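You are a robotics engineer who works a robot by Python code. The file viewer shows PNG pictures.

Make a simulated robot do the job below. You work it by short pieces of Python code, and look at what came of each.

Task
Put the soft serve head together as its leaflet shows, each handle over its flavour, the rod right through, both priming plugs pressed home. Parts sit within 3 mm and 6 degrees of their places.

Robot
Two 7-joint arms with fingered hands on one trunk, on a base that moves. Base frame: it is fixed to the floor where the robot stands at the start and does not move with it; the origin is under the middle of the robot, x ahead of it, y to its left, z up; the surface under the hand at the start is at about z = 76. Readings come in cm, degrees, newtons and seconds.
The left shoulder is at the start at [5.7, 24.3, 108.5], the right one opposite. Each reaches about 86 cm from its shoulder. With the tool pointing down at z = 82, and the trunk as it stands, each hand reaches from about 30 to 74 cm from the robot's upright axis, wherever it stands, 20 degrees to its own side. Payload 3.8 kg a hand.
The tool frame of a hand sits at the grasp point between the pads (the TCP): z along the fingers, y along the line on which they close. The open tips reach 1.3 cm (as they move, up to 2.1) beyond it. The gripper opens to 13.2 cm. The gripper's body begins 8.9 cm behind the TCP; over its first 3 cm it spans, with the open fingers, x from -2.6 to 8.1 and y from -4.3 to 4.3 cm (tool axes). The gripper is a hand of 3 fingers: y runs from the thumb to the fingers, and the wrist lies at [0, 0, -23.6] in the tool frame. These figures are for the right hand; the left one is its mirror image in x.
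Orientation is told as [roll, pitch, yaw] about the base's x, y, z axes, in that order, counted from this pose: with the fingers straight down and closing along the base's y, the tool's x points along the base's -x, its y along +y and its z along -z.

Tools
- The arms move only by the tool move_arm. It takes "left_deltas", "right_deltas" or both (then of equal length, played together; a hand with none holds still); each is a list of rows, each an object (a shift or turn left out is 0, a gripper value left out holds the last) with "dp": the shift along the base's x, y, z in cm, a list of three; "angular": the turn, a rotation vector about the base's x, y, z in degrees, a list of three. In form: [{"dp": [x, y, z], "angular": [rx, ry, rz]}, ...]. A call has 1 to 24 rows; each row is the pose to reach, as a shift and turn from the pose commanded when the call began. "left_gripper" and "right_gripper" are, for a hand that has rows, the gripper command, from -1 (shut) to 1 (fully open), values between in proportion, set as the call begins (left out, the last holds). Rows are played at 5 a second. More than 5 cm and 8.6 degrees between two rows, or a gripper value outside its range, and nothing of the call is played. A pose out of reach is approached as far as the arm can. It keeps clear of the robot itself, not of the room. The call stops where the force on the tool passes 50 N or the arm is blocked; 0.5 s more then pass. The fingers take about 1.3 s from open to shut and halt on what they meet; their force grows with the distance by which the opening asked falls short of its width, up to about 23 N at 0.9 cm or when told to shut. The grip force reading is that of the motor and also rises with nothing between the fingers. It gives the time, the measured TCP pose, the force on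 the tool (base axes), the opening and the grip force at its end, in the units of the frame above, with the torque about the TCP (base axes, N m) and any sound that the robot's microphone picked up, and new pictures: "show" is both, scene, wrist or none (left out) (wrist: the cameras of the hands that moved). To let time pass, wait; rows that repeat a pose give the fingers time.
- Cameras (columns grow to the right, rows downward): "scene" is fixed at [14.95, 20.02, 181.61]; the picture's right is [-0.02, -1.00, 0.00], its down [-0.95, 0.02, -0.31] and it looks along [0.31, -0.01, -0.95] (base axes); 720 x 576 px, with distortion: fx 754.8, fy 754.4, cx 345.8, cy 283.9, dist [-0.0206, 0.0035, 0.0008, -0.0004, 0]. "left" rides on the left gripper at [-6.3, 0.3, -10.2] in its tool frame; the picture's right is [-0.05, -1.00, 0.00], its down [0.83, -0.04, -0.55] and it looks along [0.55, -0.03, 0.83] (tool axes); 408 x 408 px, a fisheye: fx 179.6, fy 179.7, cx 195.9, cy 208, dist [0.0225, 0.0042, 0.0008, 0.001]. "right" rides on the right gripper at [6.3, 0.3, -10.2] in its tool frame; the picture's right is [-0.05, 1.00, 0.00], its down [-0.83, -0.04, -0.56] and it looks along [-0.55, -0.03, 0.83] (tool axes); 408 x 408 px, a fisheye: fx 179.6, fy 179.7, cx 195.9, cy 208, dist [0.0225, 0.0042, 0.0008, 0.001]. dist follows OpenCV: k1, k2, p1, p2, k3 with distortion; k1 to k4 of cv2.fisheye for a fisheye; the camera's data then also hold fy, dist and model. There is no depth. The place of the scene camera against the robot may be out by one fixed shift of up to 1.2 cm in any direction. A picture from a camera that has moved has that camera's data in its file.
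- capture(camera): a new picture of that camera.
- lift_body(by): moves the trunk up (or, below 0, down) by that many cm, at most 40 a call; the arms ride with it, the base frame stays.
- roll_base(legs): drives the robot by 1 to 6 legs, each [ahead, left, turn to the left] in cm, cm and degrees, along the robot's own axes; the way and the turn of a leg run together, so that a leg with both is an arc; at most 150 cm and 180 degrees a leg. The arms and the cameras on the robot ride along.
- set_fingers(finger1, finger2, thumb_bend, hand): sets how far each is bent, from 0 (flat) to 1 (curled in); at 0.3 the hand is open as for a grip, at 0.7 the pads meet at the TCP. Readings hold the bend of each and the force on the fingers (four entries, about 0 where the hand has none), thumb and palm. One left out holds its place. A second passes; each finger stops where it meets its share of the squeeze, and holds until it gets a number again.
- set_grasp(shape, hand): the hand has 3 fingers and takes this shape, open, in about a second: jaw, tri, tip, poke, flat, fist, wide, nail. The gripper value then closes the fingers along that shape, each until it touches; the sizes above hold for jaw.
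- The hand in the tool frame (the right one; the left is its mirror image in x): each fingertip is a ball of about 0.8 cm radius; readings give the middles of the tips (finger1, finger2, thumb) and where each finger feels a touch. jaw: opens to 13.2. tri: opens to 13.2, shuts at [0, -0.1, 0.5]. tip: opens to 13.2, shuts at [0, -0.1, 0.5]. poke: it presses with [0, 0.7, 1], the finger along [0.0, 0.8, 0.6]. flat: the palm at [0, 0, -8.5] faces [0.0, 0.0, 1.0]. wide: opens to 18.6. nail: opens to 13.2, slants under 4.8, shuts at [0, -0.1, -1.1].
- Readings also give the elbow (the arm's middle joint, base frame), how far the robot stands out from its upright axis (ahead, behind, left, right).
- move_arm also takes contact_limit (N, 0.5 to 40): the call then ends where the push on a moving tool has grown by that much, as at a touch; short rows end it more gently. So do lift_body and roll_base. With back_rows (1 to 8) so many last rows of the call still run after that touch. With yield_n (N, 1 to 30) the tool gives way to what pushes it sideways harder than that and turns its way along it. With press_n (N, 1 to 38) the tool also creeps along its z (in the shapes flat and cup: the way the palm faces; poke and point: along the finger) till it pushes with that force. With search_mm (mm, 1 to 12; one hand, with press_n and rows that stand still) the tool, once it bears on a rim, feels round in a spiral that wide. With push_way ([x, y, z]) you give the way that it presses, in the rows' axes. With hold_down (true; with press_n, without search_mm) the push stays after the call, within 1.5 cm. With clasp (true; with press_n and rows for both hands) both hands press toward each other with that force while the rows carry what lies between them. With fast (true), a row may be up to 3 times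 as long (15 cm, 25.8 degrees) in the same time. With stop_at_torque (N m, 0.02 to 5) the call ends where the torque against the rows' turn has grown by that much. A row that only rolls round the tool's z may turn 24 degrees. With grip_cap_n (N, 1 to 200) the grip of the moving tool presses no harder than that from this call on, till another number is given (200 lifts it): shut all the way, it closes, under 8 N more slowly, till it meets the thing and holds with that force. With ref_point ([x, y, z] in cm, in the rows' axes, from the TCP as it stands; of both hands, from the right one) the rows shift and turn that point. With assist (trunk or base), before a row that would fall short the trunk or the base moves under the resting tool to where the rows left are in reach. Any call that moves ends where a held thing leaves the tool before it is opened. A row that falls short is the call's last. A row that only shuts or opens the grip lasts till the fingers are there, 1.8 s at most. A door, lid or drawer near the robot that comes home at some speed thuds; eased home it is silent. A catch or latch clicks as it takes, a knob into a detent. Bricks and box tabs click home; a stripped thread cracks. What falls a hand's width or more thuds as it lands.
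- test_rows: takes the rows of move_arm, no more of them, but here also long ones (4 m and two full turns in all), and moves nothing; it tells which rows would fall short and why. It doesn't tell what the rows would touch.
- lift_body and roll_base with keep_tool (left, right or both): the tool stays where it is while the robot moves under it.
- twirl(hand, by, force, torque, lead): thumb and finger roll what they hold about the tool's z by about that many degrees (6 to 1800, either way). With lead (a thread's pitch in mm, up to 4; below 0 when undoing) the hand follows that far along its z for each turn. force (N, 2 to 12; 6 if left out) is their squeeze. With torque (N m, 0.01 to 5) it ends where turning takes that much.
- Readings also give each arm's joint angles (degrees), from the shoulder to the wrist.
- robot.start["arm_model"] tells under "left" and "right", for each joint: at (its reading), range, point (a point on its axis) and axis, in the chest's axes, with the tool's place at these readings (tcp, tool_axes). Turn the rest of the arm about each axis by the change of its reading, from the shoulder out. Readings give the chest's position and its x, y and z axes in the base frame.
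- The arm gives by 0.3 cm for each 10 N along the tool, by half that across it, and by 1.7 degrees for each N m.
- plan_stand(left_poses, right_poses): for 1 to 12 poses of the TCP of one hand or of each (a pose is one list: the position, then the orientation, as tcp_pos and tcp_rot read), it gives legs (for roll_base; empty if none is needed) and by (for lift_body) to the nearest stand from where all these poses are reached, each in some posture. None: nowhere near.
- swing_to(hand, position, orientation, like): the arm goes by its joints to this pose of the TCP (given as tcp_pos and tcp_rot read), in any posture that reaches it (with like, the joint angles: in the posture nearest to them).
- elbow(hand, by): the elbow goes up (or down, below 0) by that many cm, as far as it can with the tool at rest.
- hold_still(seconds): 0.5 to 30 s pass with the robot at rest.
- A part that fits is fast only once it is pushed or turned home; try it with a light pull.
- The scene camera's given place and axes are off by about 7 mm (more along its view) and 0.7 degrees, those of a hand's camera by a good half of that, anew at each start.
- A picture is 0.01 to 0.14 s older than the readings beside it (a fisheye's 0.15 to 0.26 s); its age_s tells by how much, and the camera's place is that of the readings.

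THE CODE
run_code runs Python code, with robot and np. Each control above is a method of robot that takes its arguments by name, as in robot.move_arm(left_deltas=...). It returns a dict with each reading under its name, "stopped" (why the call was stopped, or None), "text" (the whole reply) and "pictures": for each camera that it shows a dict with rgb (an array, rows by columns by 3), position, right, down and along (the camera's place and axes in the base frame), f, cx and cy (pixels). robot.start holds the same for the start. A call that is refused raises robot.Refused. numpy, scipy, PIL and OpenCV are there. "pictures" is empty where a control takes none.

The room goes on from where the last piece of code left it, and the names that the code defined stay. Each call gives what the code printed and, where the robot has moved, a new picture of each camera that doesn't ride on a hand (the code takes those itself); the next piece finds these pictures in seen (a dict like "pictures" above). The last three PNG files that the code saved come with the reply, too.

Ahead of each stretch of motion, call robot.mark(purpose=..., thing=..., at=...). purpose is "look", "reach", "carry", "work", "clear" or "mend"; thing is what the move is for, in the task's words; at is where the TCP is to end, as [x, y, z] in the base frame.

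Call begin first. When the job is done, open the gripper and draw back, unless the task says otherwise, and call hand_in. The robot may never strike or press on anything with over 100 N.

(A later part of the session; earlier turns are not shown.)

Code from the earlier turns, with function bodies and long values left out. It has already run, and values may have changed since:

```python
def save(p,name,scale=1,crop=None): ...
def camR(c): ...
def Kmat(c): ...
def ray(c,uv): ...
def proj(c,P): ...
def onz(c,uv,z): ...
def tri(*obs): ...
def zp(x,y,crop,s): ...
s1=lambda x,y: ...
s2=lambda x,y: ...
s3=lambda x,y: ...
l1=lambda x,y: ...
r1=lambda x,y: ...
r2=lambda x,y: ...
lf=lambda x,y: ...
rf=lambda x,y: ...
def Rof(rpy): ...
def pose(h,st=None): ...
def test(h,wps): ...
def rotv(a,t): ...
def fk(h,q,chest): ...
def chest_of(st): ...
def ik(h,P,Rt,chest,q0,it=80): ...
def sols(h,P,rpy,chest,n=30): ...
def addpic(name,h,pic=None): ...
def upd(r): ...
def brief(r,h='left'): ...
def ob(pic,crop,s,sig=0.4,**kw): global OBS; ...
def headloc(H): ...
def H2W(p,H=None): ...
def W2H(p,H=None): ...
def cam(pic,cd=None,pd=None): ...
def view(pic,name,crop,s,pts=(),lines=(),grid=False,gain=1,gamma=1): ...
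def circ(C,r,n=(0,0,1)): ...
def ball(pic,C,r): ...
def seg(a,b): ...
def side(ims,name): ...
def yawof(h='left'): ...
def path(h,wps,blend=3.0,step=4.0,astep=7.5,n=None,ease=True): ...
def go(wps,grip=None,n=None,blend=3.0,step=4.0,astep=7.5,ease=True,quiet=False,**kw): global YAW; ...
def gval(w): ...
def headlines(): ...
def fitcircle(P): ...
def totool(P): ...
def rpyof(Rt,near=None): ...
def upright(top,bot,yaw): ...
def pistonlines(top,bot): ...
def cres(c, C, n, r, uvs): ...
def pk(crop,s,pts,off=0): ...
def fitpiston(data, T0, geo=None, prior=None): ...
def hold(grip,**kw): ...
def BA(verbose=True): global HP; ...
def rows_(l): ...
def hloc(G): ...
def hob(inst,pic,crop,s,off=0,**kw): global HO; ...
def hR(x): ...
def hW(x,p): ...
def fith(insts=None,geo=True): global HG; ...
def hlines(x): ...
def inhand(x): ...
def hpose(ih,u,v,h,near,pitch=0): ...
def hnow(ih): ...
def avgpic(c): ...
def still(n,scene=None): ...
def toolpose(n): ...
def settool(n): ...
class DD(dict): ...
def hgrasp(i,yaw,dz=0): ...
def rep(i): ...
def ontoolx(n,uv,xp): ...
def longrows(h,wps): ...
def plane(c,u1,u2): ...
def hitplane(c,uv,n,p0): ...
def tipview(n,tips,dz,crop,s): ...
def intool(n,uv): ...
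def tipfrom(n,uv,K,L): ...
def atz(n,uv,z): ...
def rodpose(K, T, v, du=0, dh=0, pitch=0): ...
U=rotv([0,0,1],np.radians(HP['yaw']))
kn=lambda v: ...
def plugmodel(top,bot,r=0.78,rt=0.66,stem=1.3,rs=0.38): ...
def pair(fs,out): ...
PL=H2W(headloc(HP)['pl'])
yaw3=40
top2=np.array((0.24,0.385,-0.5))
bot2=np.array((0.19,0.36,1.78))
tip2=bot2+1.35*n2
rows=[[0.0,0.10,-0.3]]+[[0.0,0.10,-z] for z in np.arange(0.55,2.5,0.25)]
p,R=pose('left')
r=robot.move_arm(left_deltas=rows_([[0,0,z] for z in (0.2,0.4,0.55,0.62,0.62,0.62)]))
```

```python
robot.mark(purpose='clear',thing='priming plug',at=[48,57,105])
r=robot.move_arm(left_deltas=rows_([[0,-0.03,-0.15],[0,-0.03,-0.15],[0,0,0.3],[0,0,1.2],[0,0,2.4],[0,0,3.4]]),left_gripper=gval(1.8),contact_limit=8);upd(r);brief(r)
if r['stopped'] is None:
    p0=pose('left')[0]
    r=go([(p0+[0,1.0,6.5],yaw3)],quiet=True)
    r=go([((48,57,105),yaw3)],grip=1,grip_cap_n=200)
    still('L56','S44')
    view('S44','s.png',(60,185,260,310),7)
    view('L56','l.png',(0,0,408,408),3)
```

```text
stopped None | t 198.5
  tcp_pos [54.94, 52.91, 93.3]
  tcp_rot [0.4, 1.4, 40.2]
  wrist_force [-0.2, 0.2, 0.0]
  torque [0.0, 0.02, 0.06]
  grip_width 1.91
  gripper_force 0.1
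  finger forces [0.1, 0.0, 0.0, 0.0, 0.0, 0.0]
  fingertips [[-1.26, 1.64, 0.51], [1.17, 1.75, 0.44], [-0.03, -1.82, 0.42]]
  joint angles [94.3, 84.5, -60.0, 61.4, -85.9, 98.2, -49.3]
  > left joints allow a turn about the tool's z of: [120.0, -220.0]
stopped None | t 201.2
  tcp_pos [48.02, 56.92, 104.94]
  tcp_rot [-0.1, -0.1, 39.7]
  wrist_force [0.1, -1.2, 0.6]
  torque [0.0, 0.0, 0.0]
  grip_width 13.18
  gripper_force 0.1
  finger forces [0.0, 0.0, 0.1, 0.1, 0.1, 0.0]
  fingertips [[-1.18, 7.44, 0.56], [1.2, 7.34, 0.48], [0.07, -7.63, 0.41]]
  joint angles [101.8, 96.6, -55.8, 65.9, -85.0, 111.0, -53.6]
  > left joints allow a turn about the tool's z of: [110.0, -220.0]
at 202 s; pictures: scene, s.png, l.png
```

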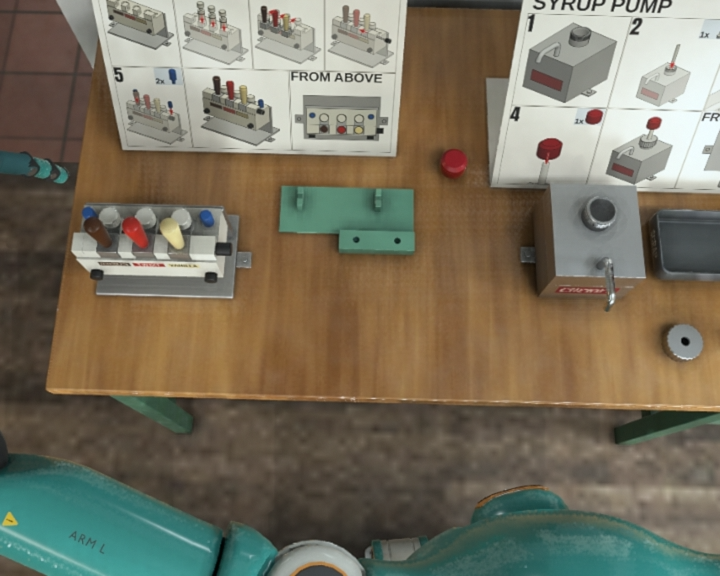

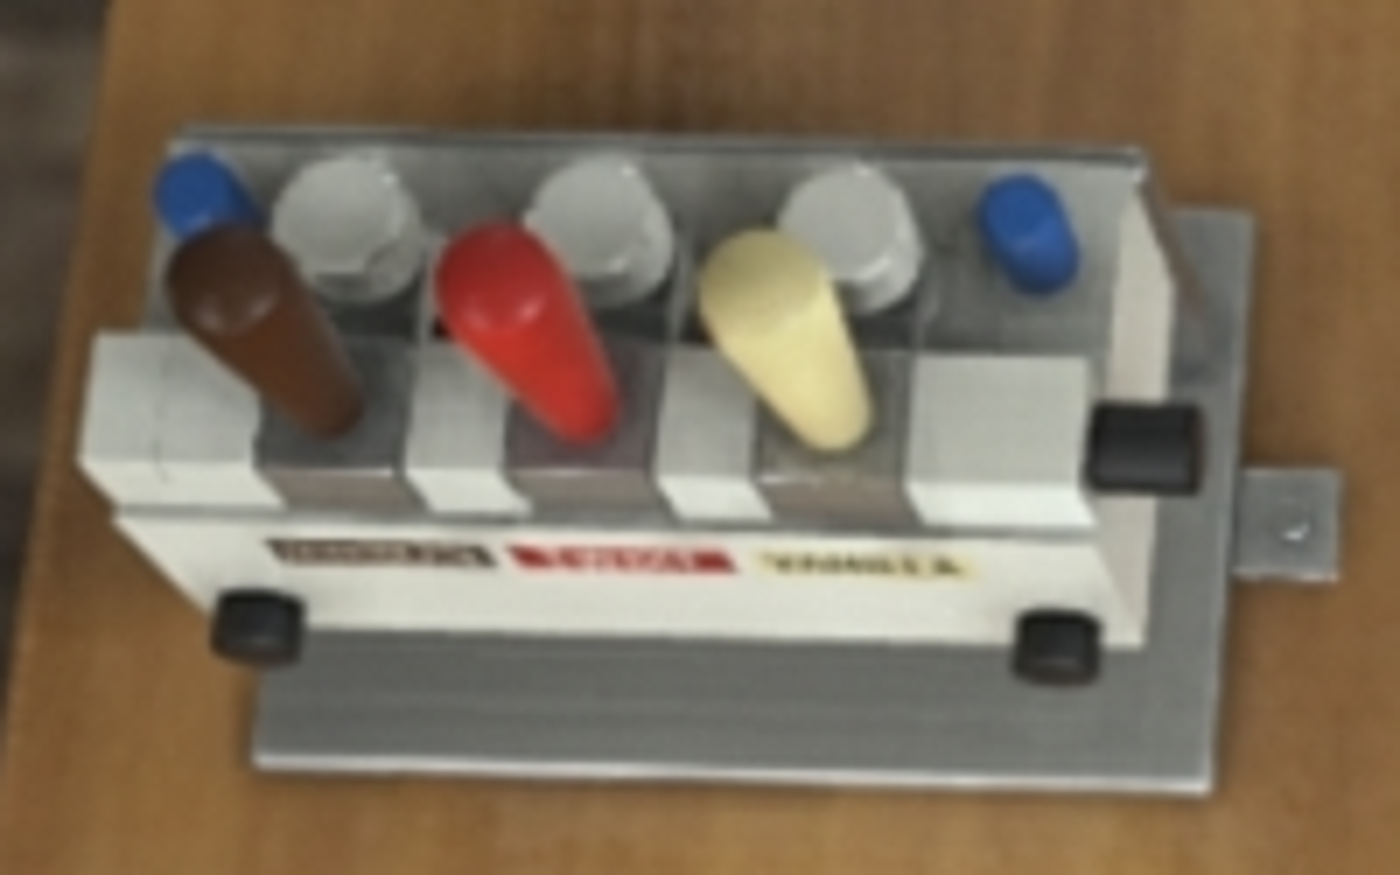

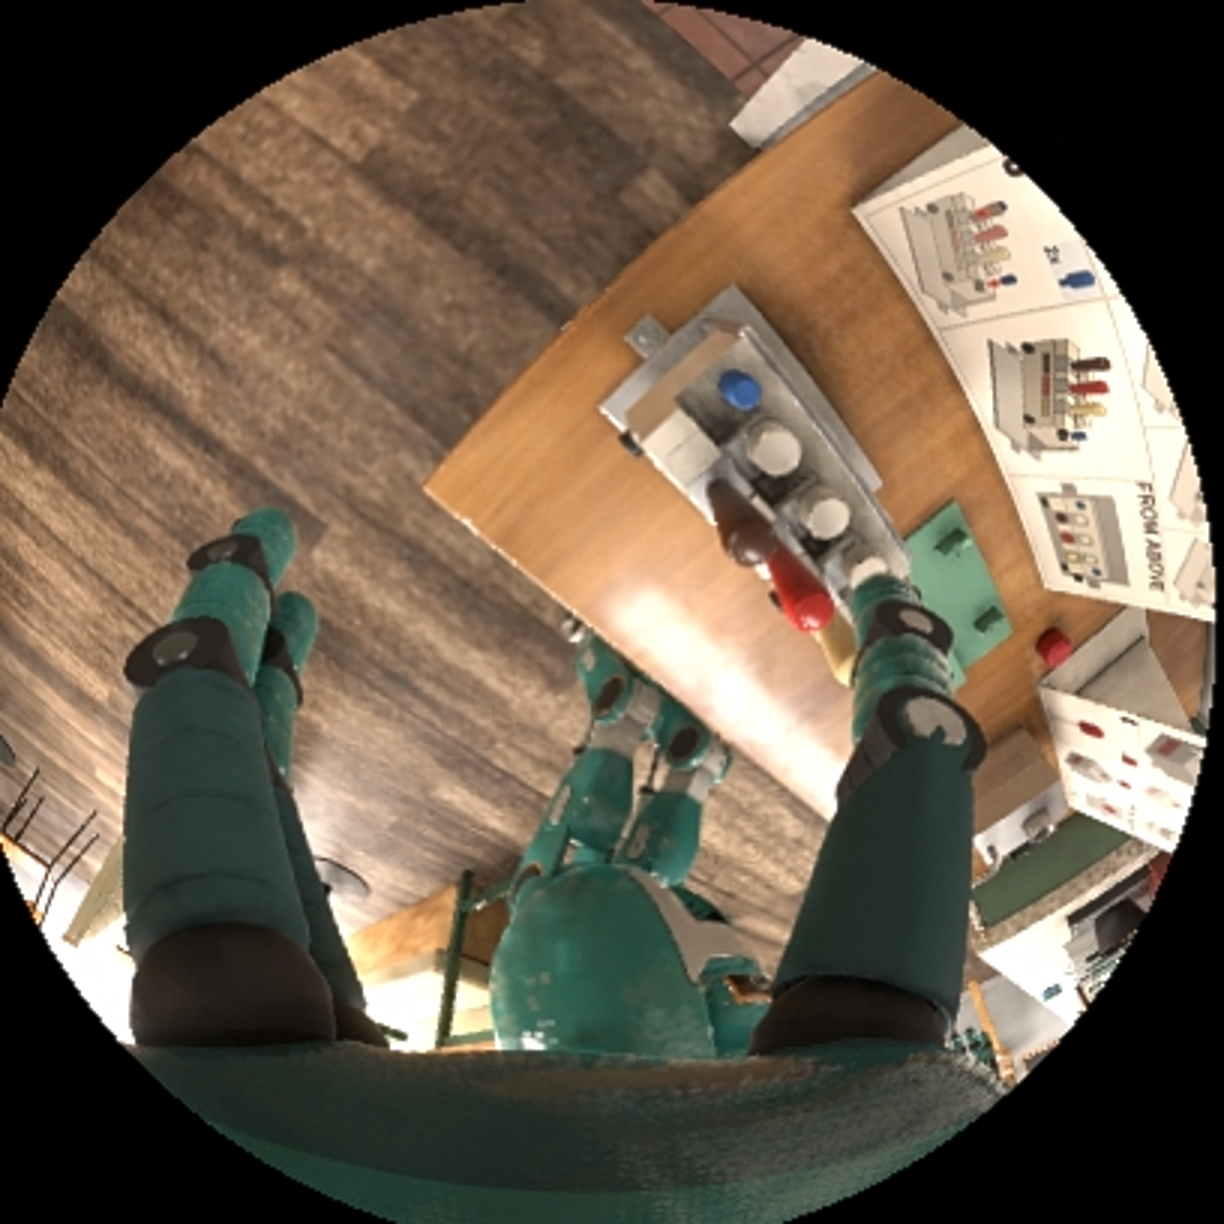

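```python
L=headlines()
for v in (7.707,-7.707):
    L+= [circ(H2W((0.692,v,2.26)),0.64),circ(H2W((0.692,v,0)),0.78)]
for v in (4.604,0,-4.604):
    L+= [circ(H2W((0,v,3.27)),1.19),circ(H2W((-3.42,v,7.9)),1.1)]
ax=U@np.array([0,1,0]) if np.shape(U)==(3,3) else (0,1,0)
L+=[circ(H2W((-3.42,-9.17,1.11)),0.8,ax)]
view('S44','s.png',(66,196,246,290),8,lines=L)
view('S44','s2.png',(190,66,400,156),7)
view('L47','a.png',(212,120,262,170),14,lines=[circ(H2W((-3.42,-9.17,1.11)),0.8,ax)]+headlines())
view('L56','b.png',(200,110,300,210),7,lines=L)
pair(['a.png','b.png'],'l.png')
```

```text
at 202 s; pictures: s.png, s2.png, l.png
```

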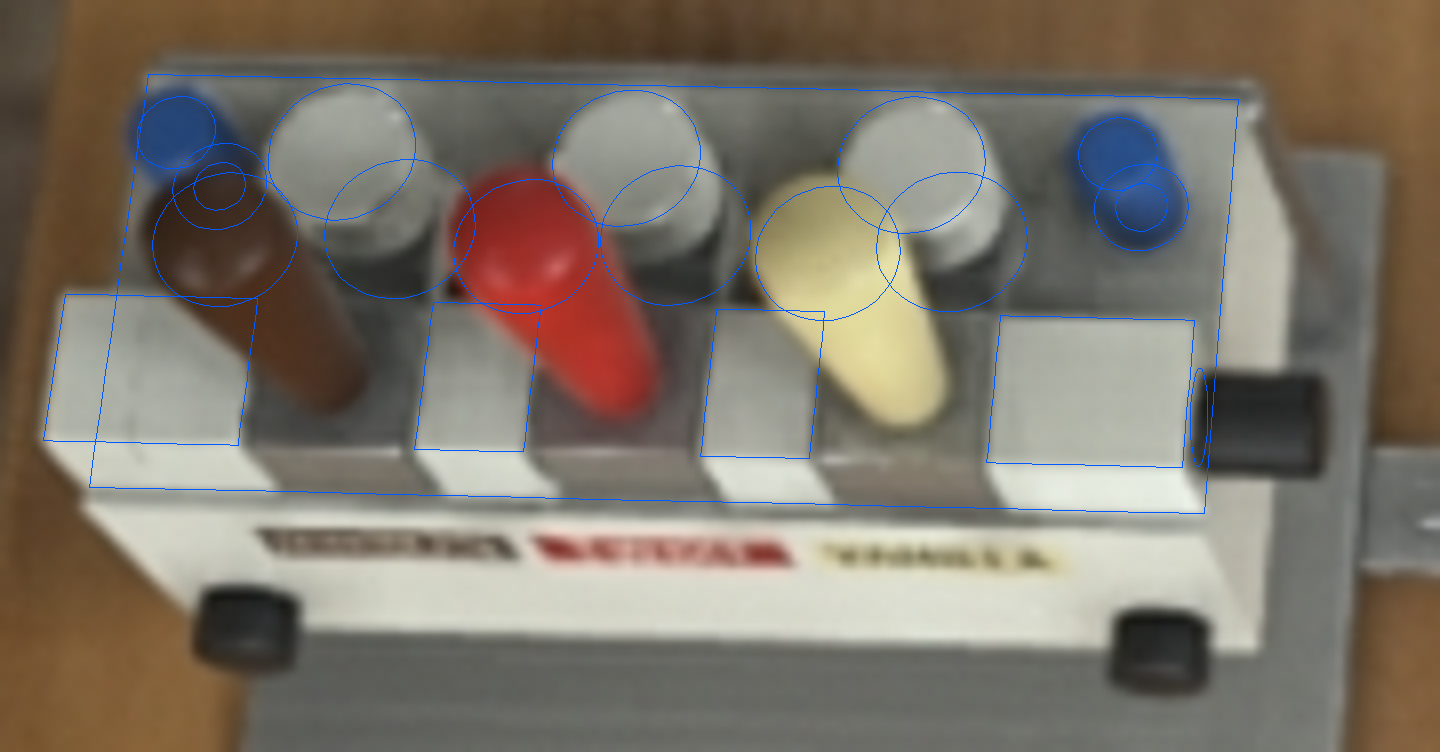

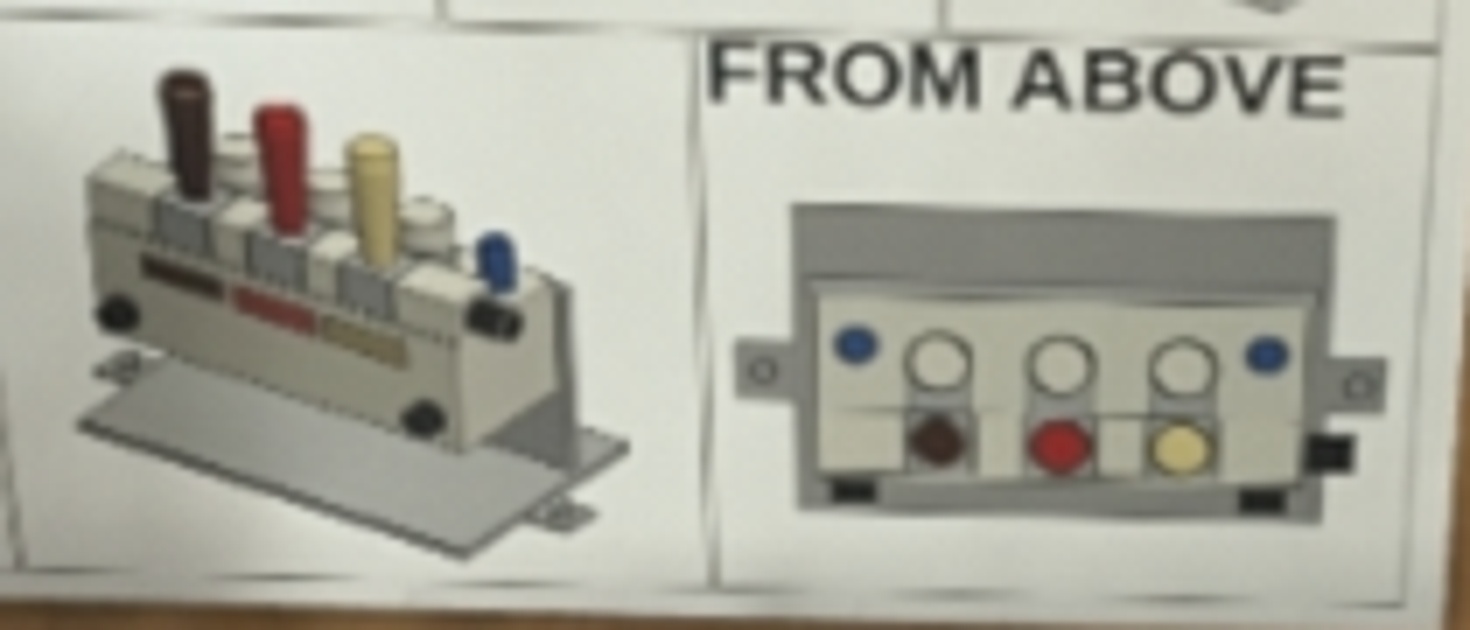

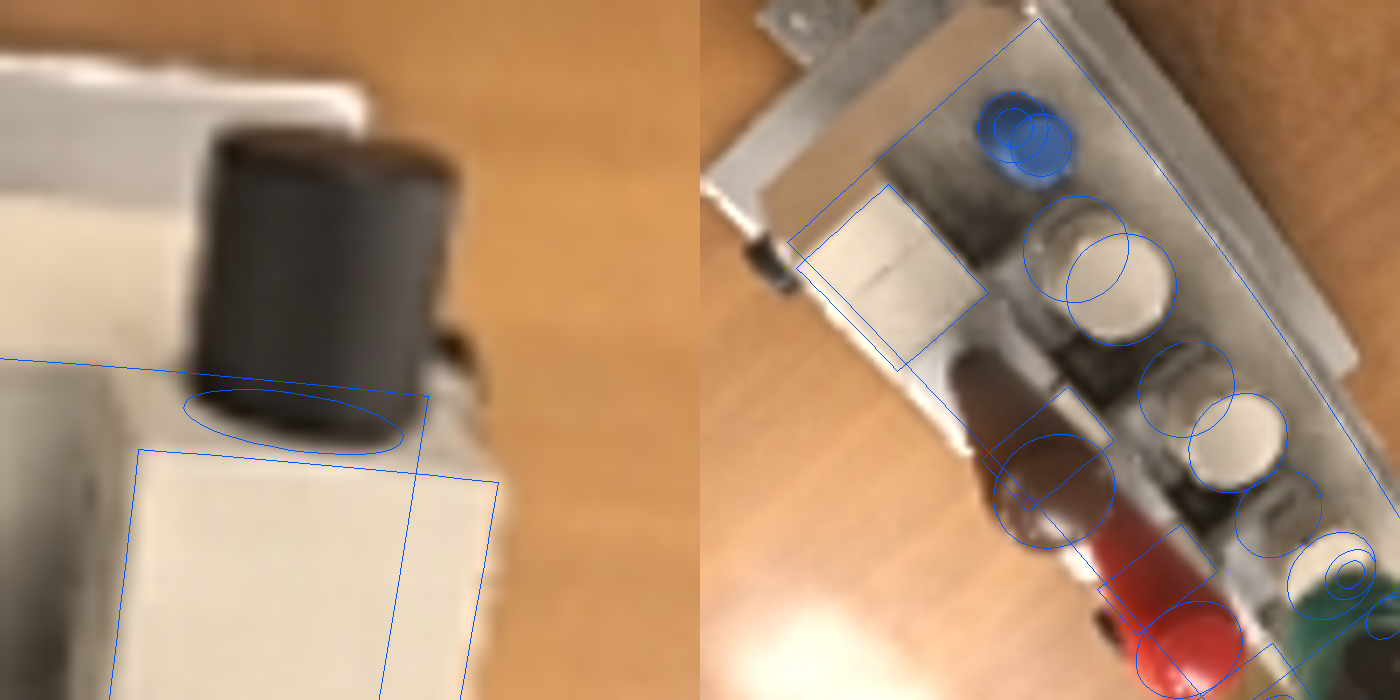

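Request:
hand_in()

```text
Handed in.
```

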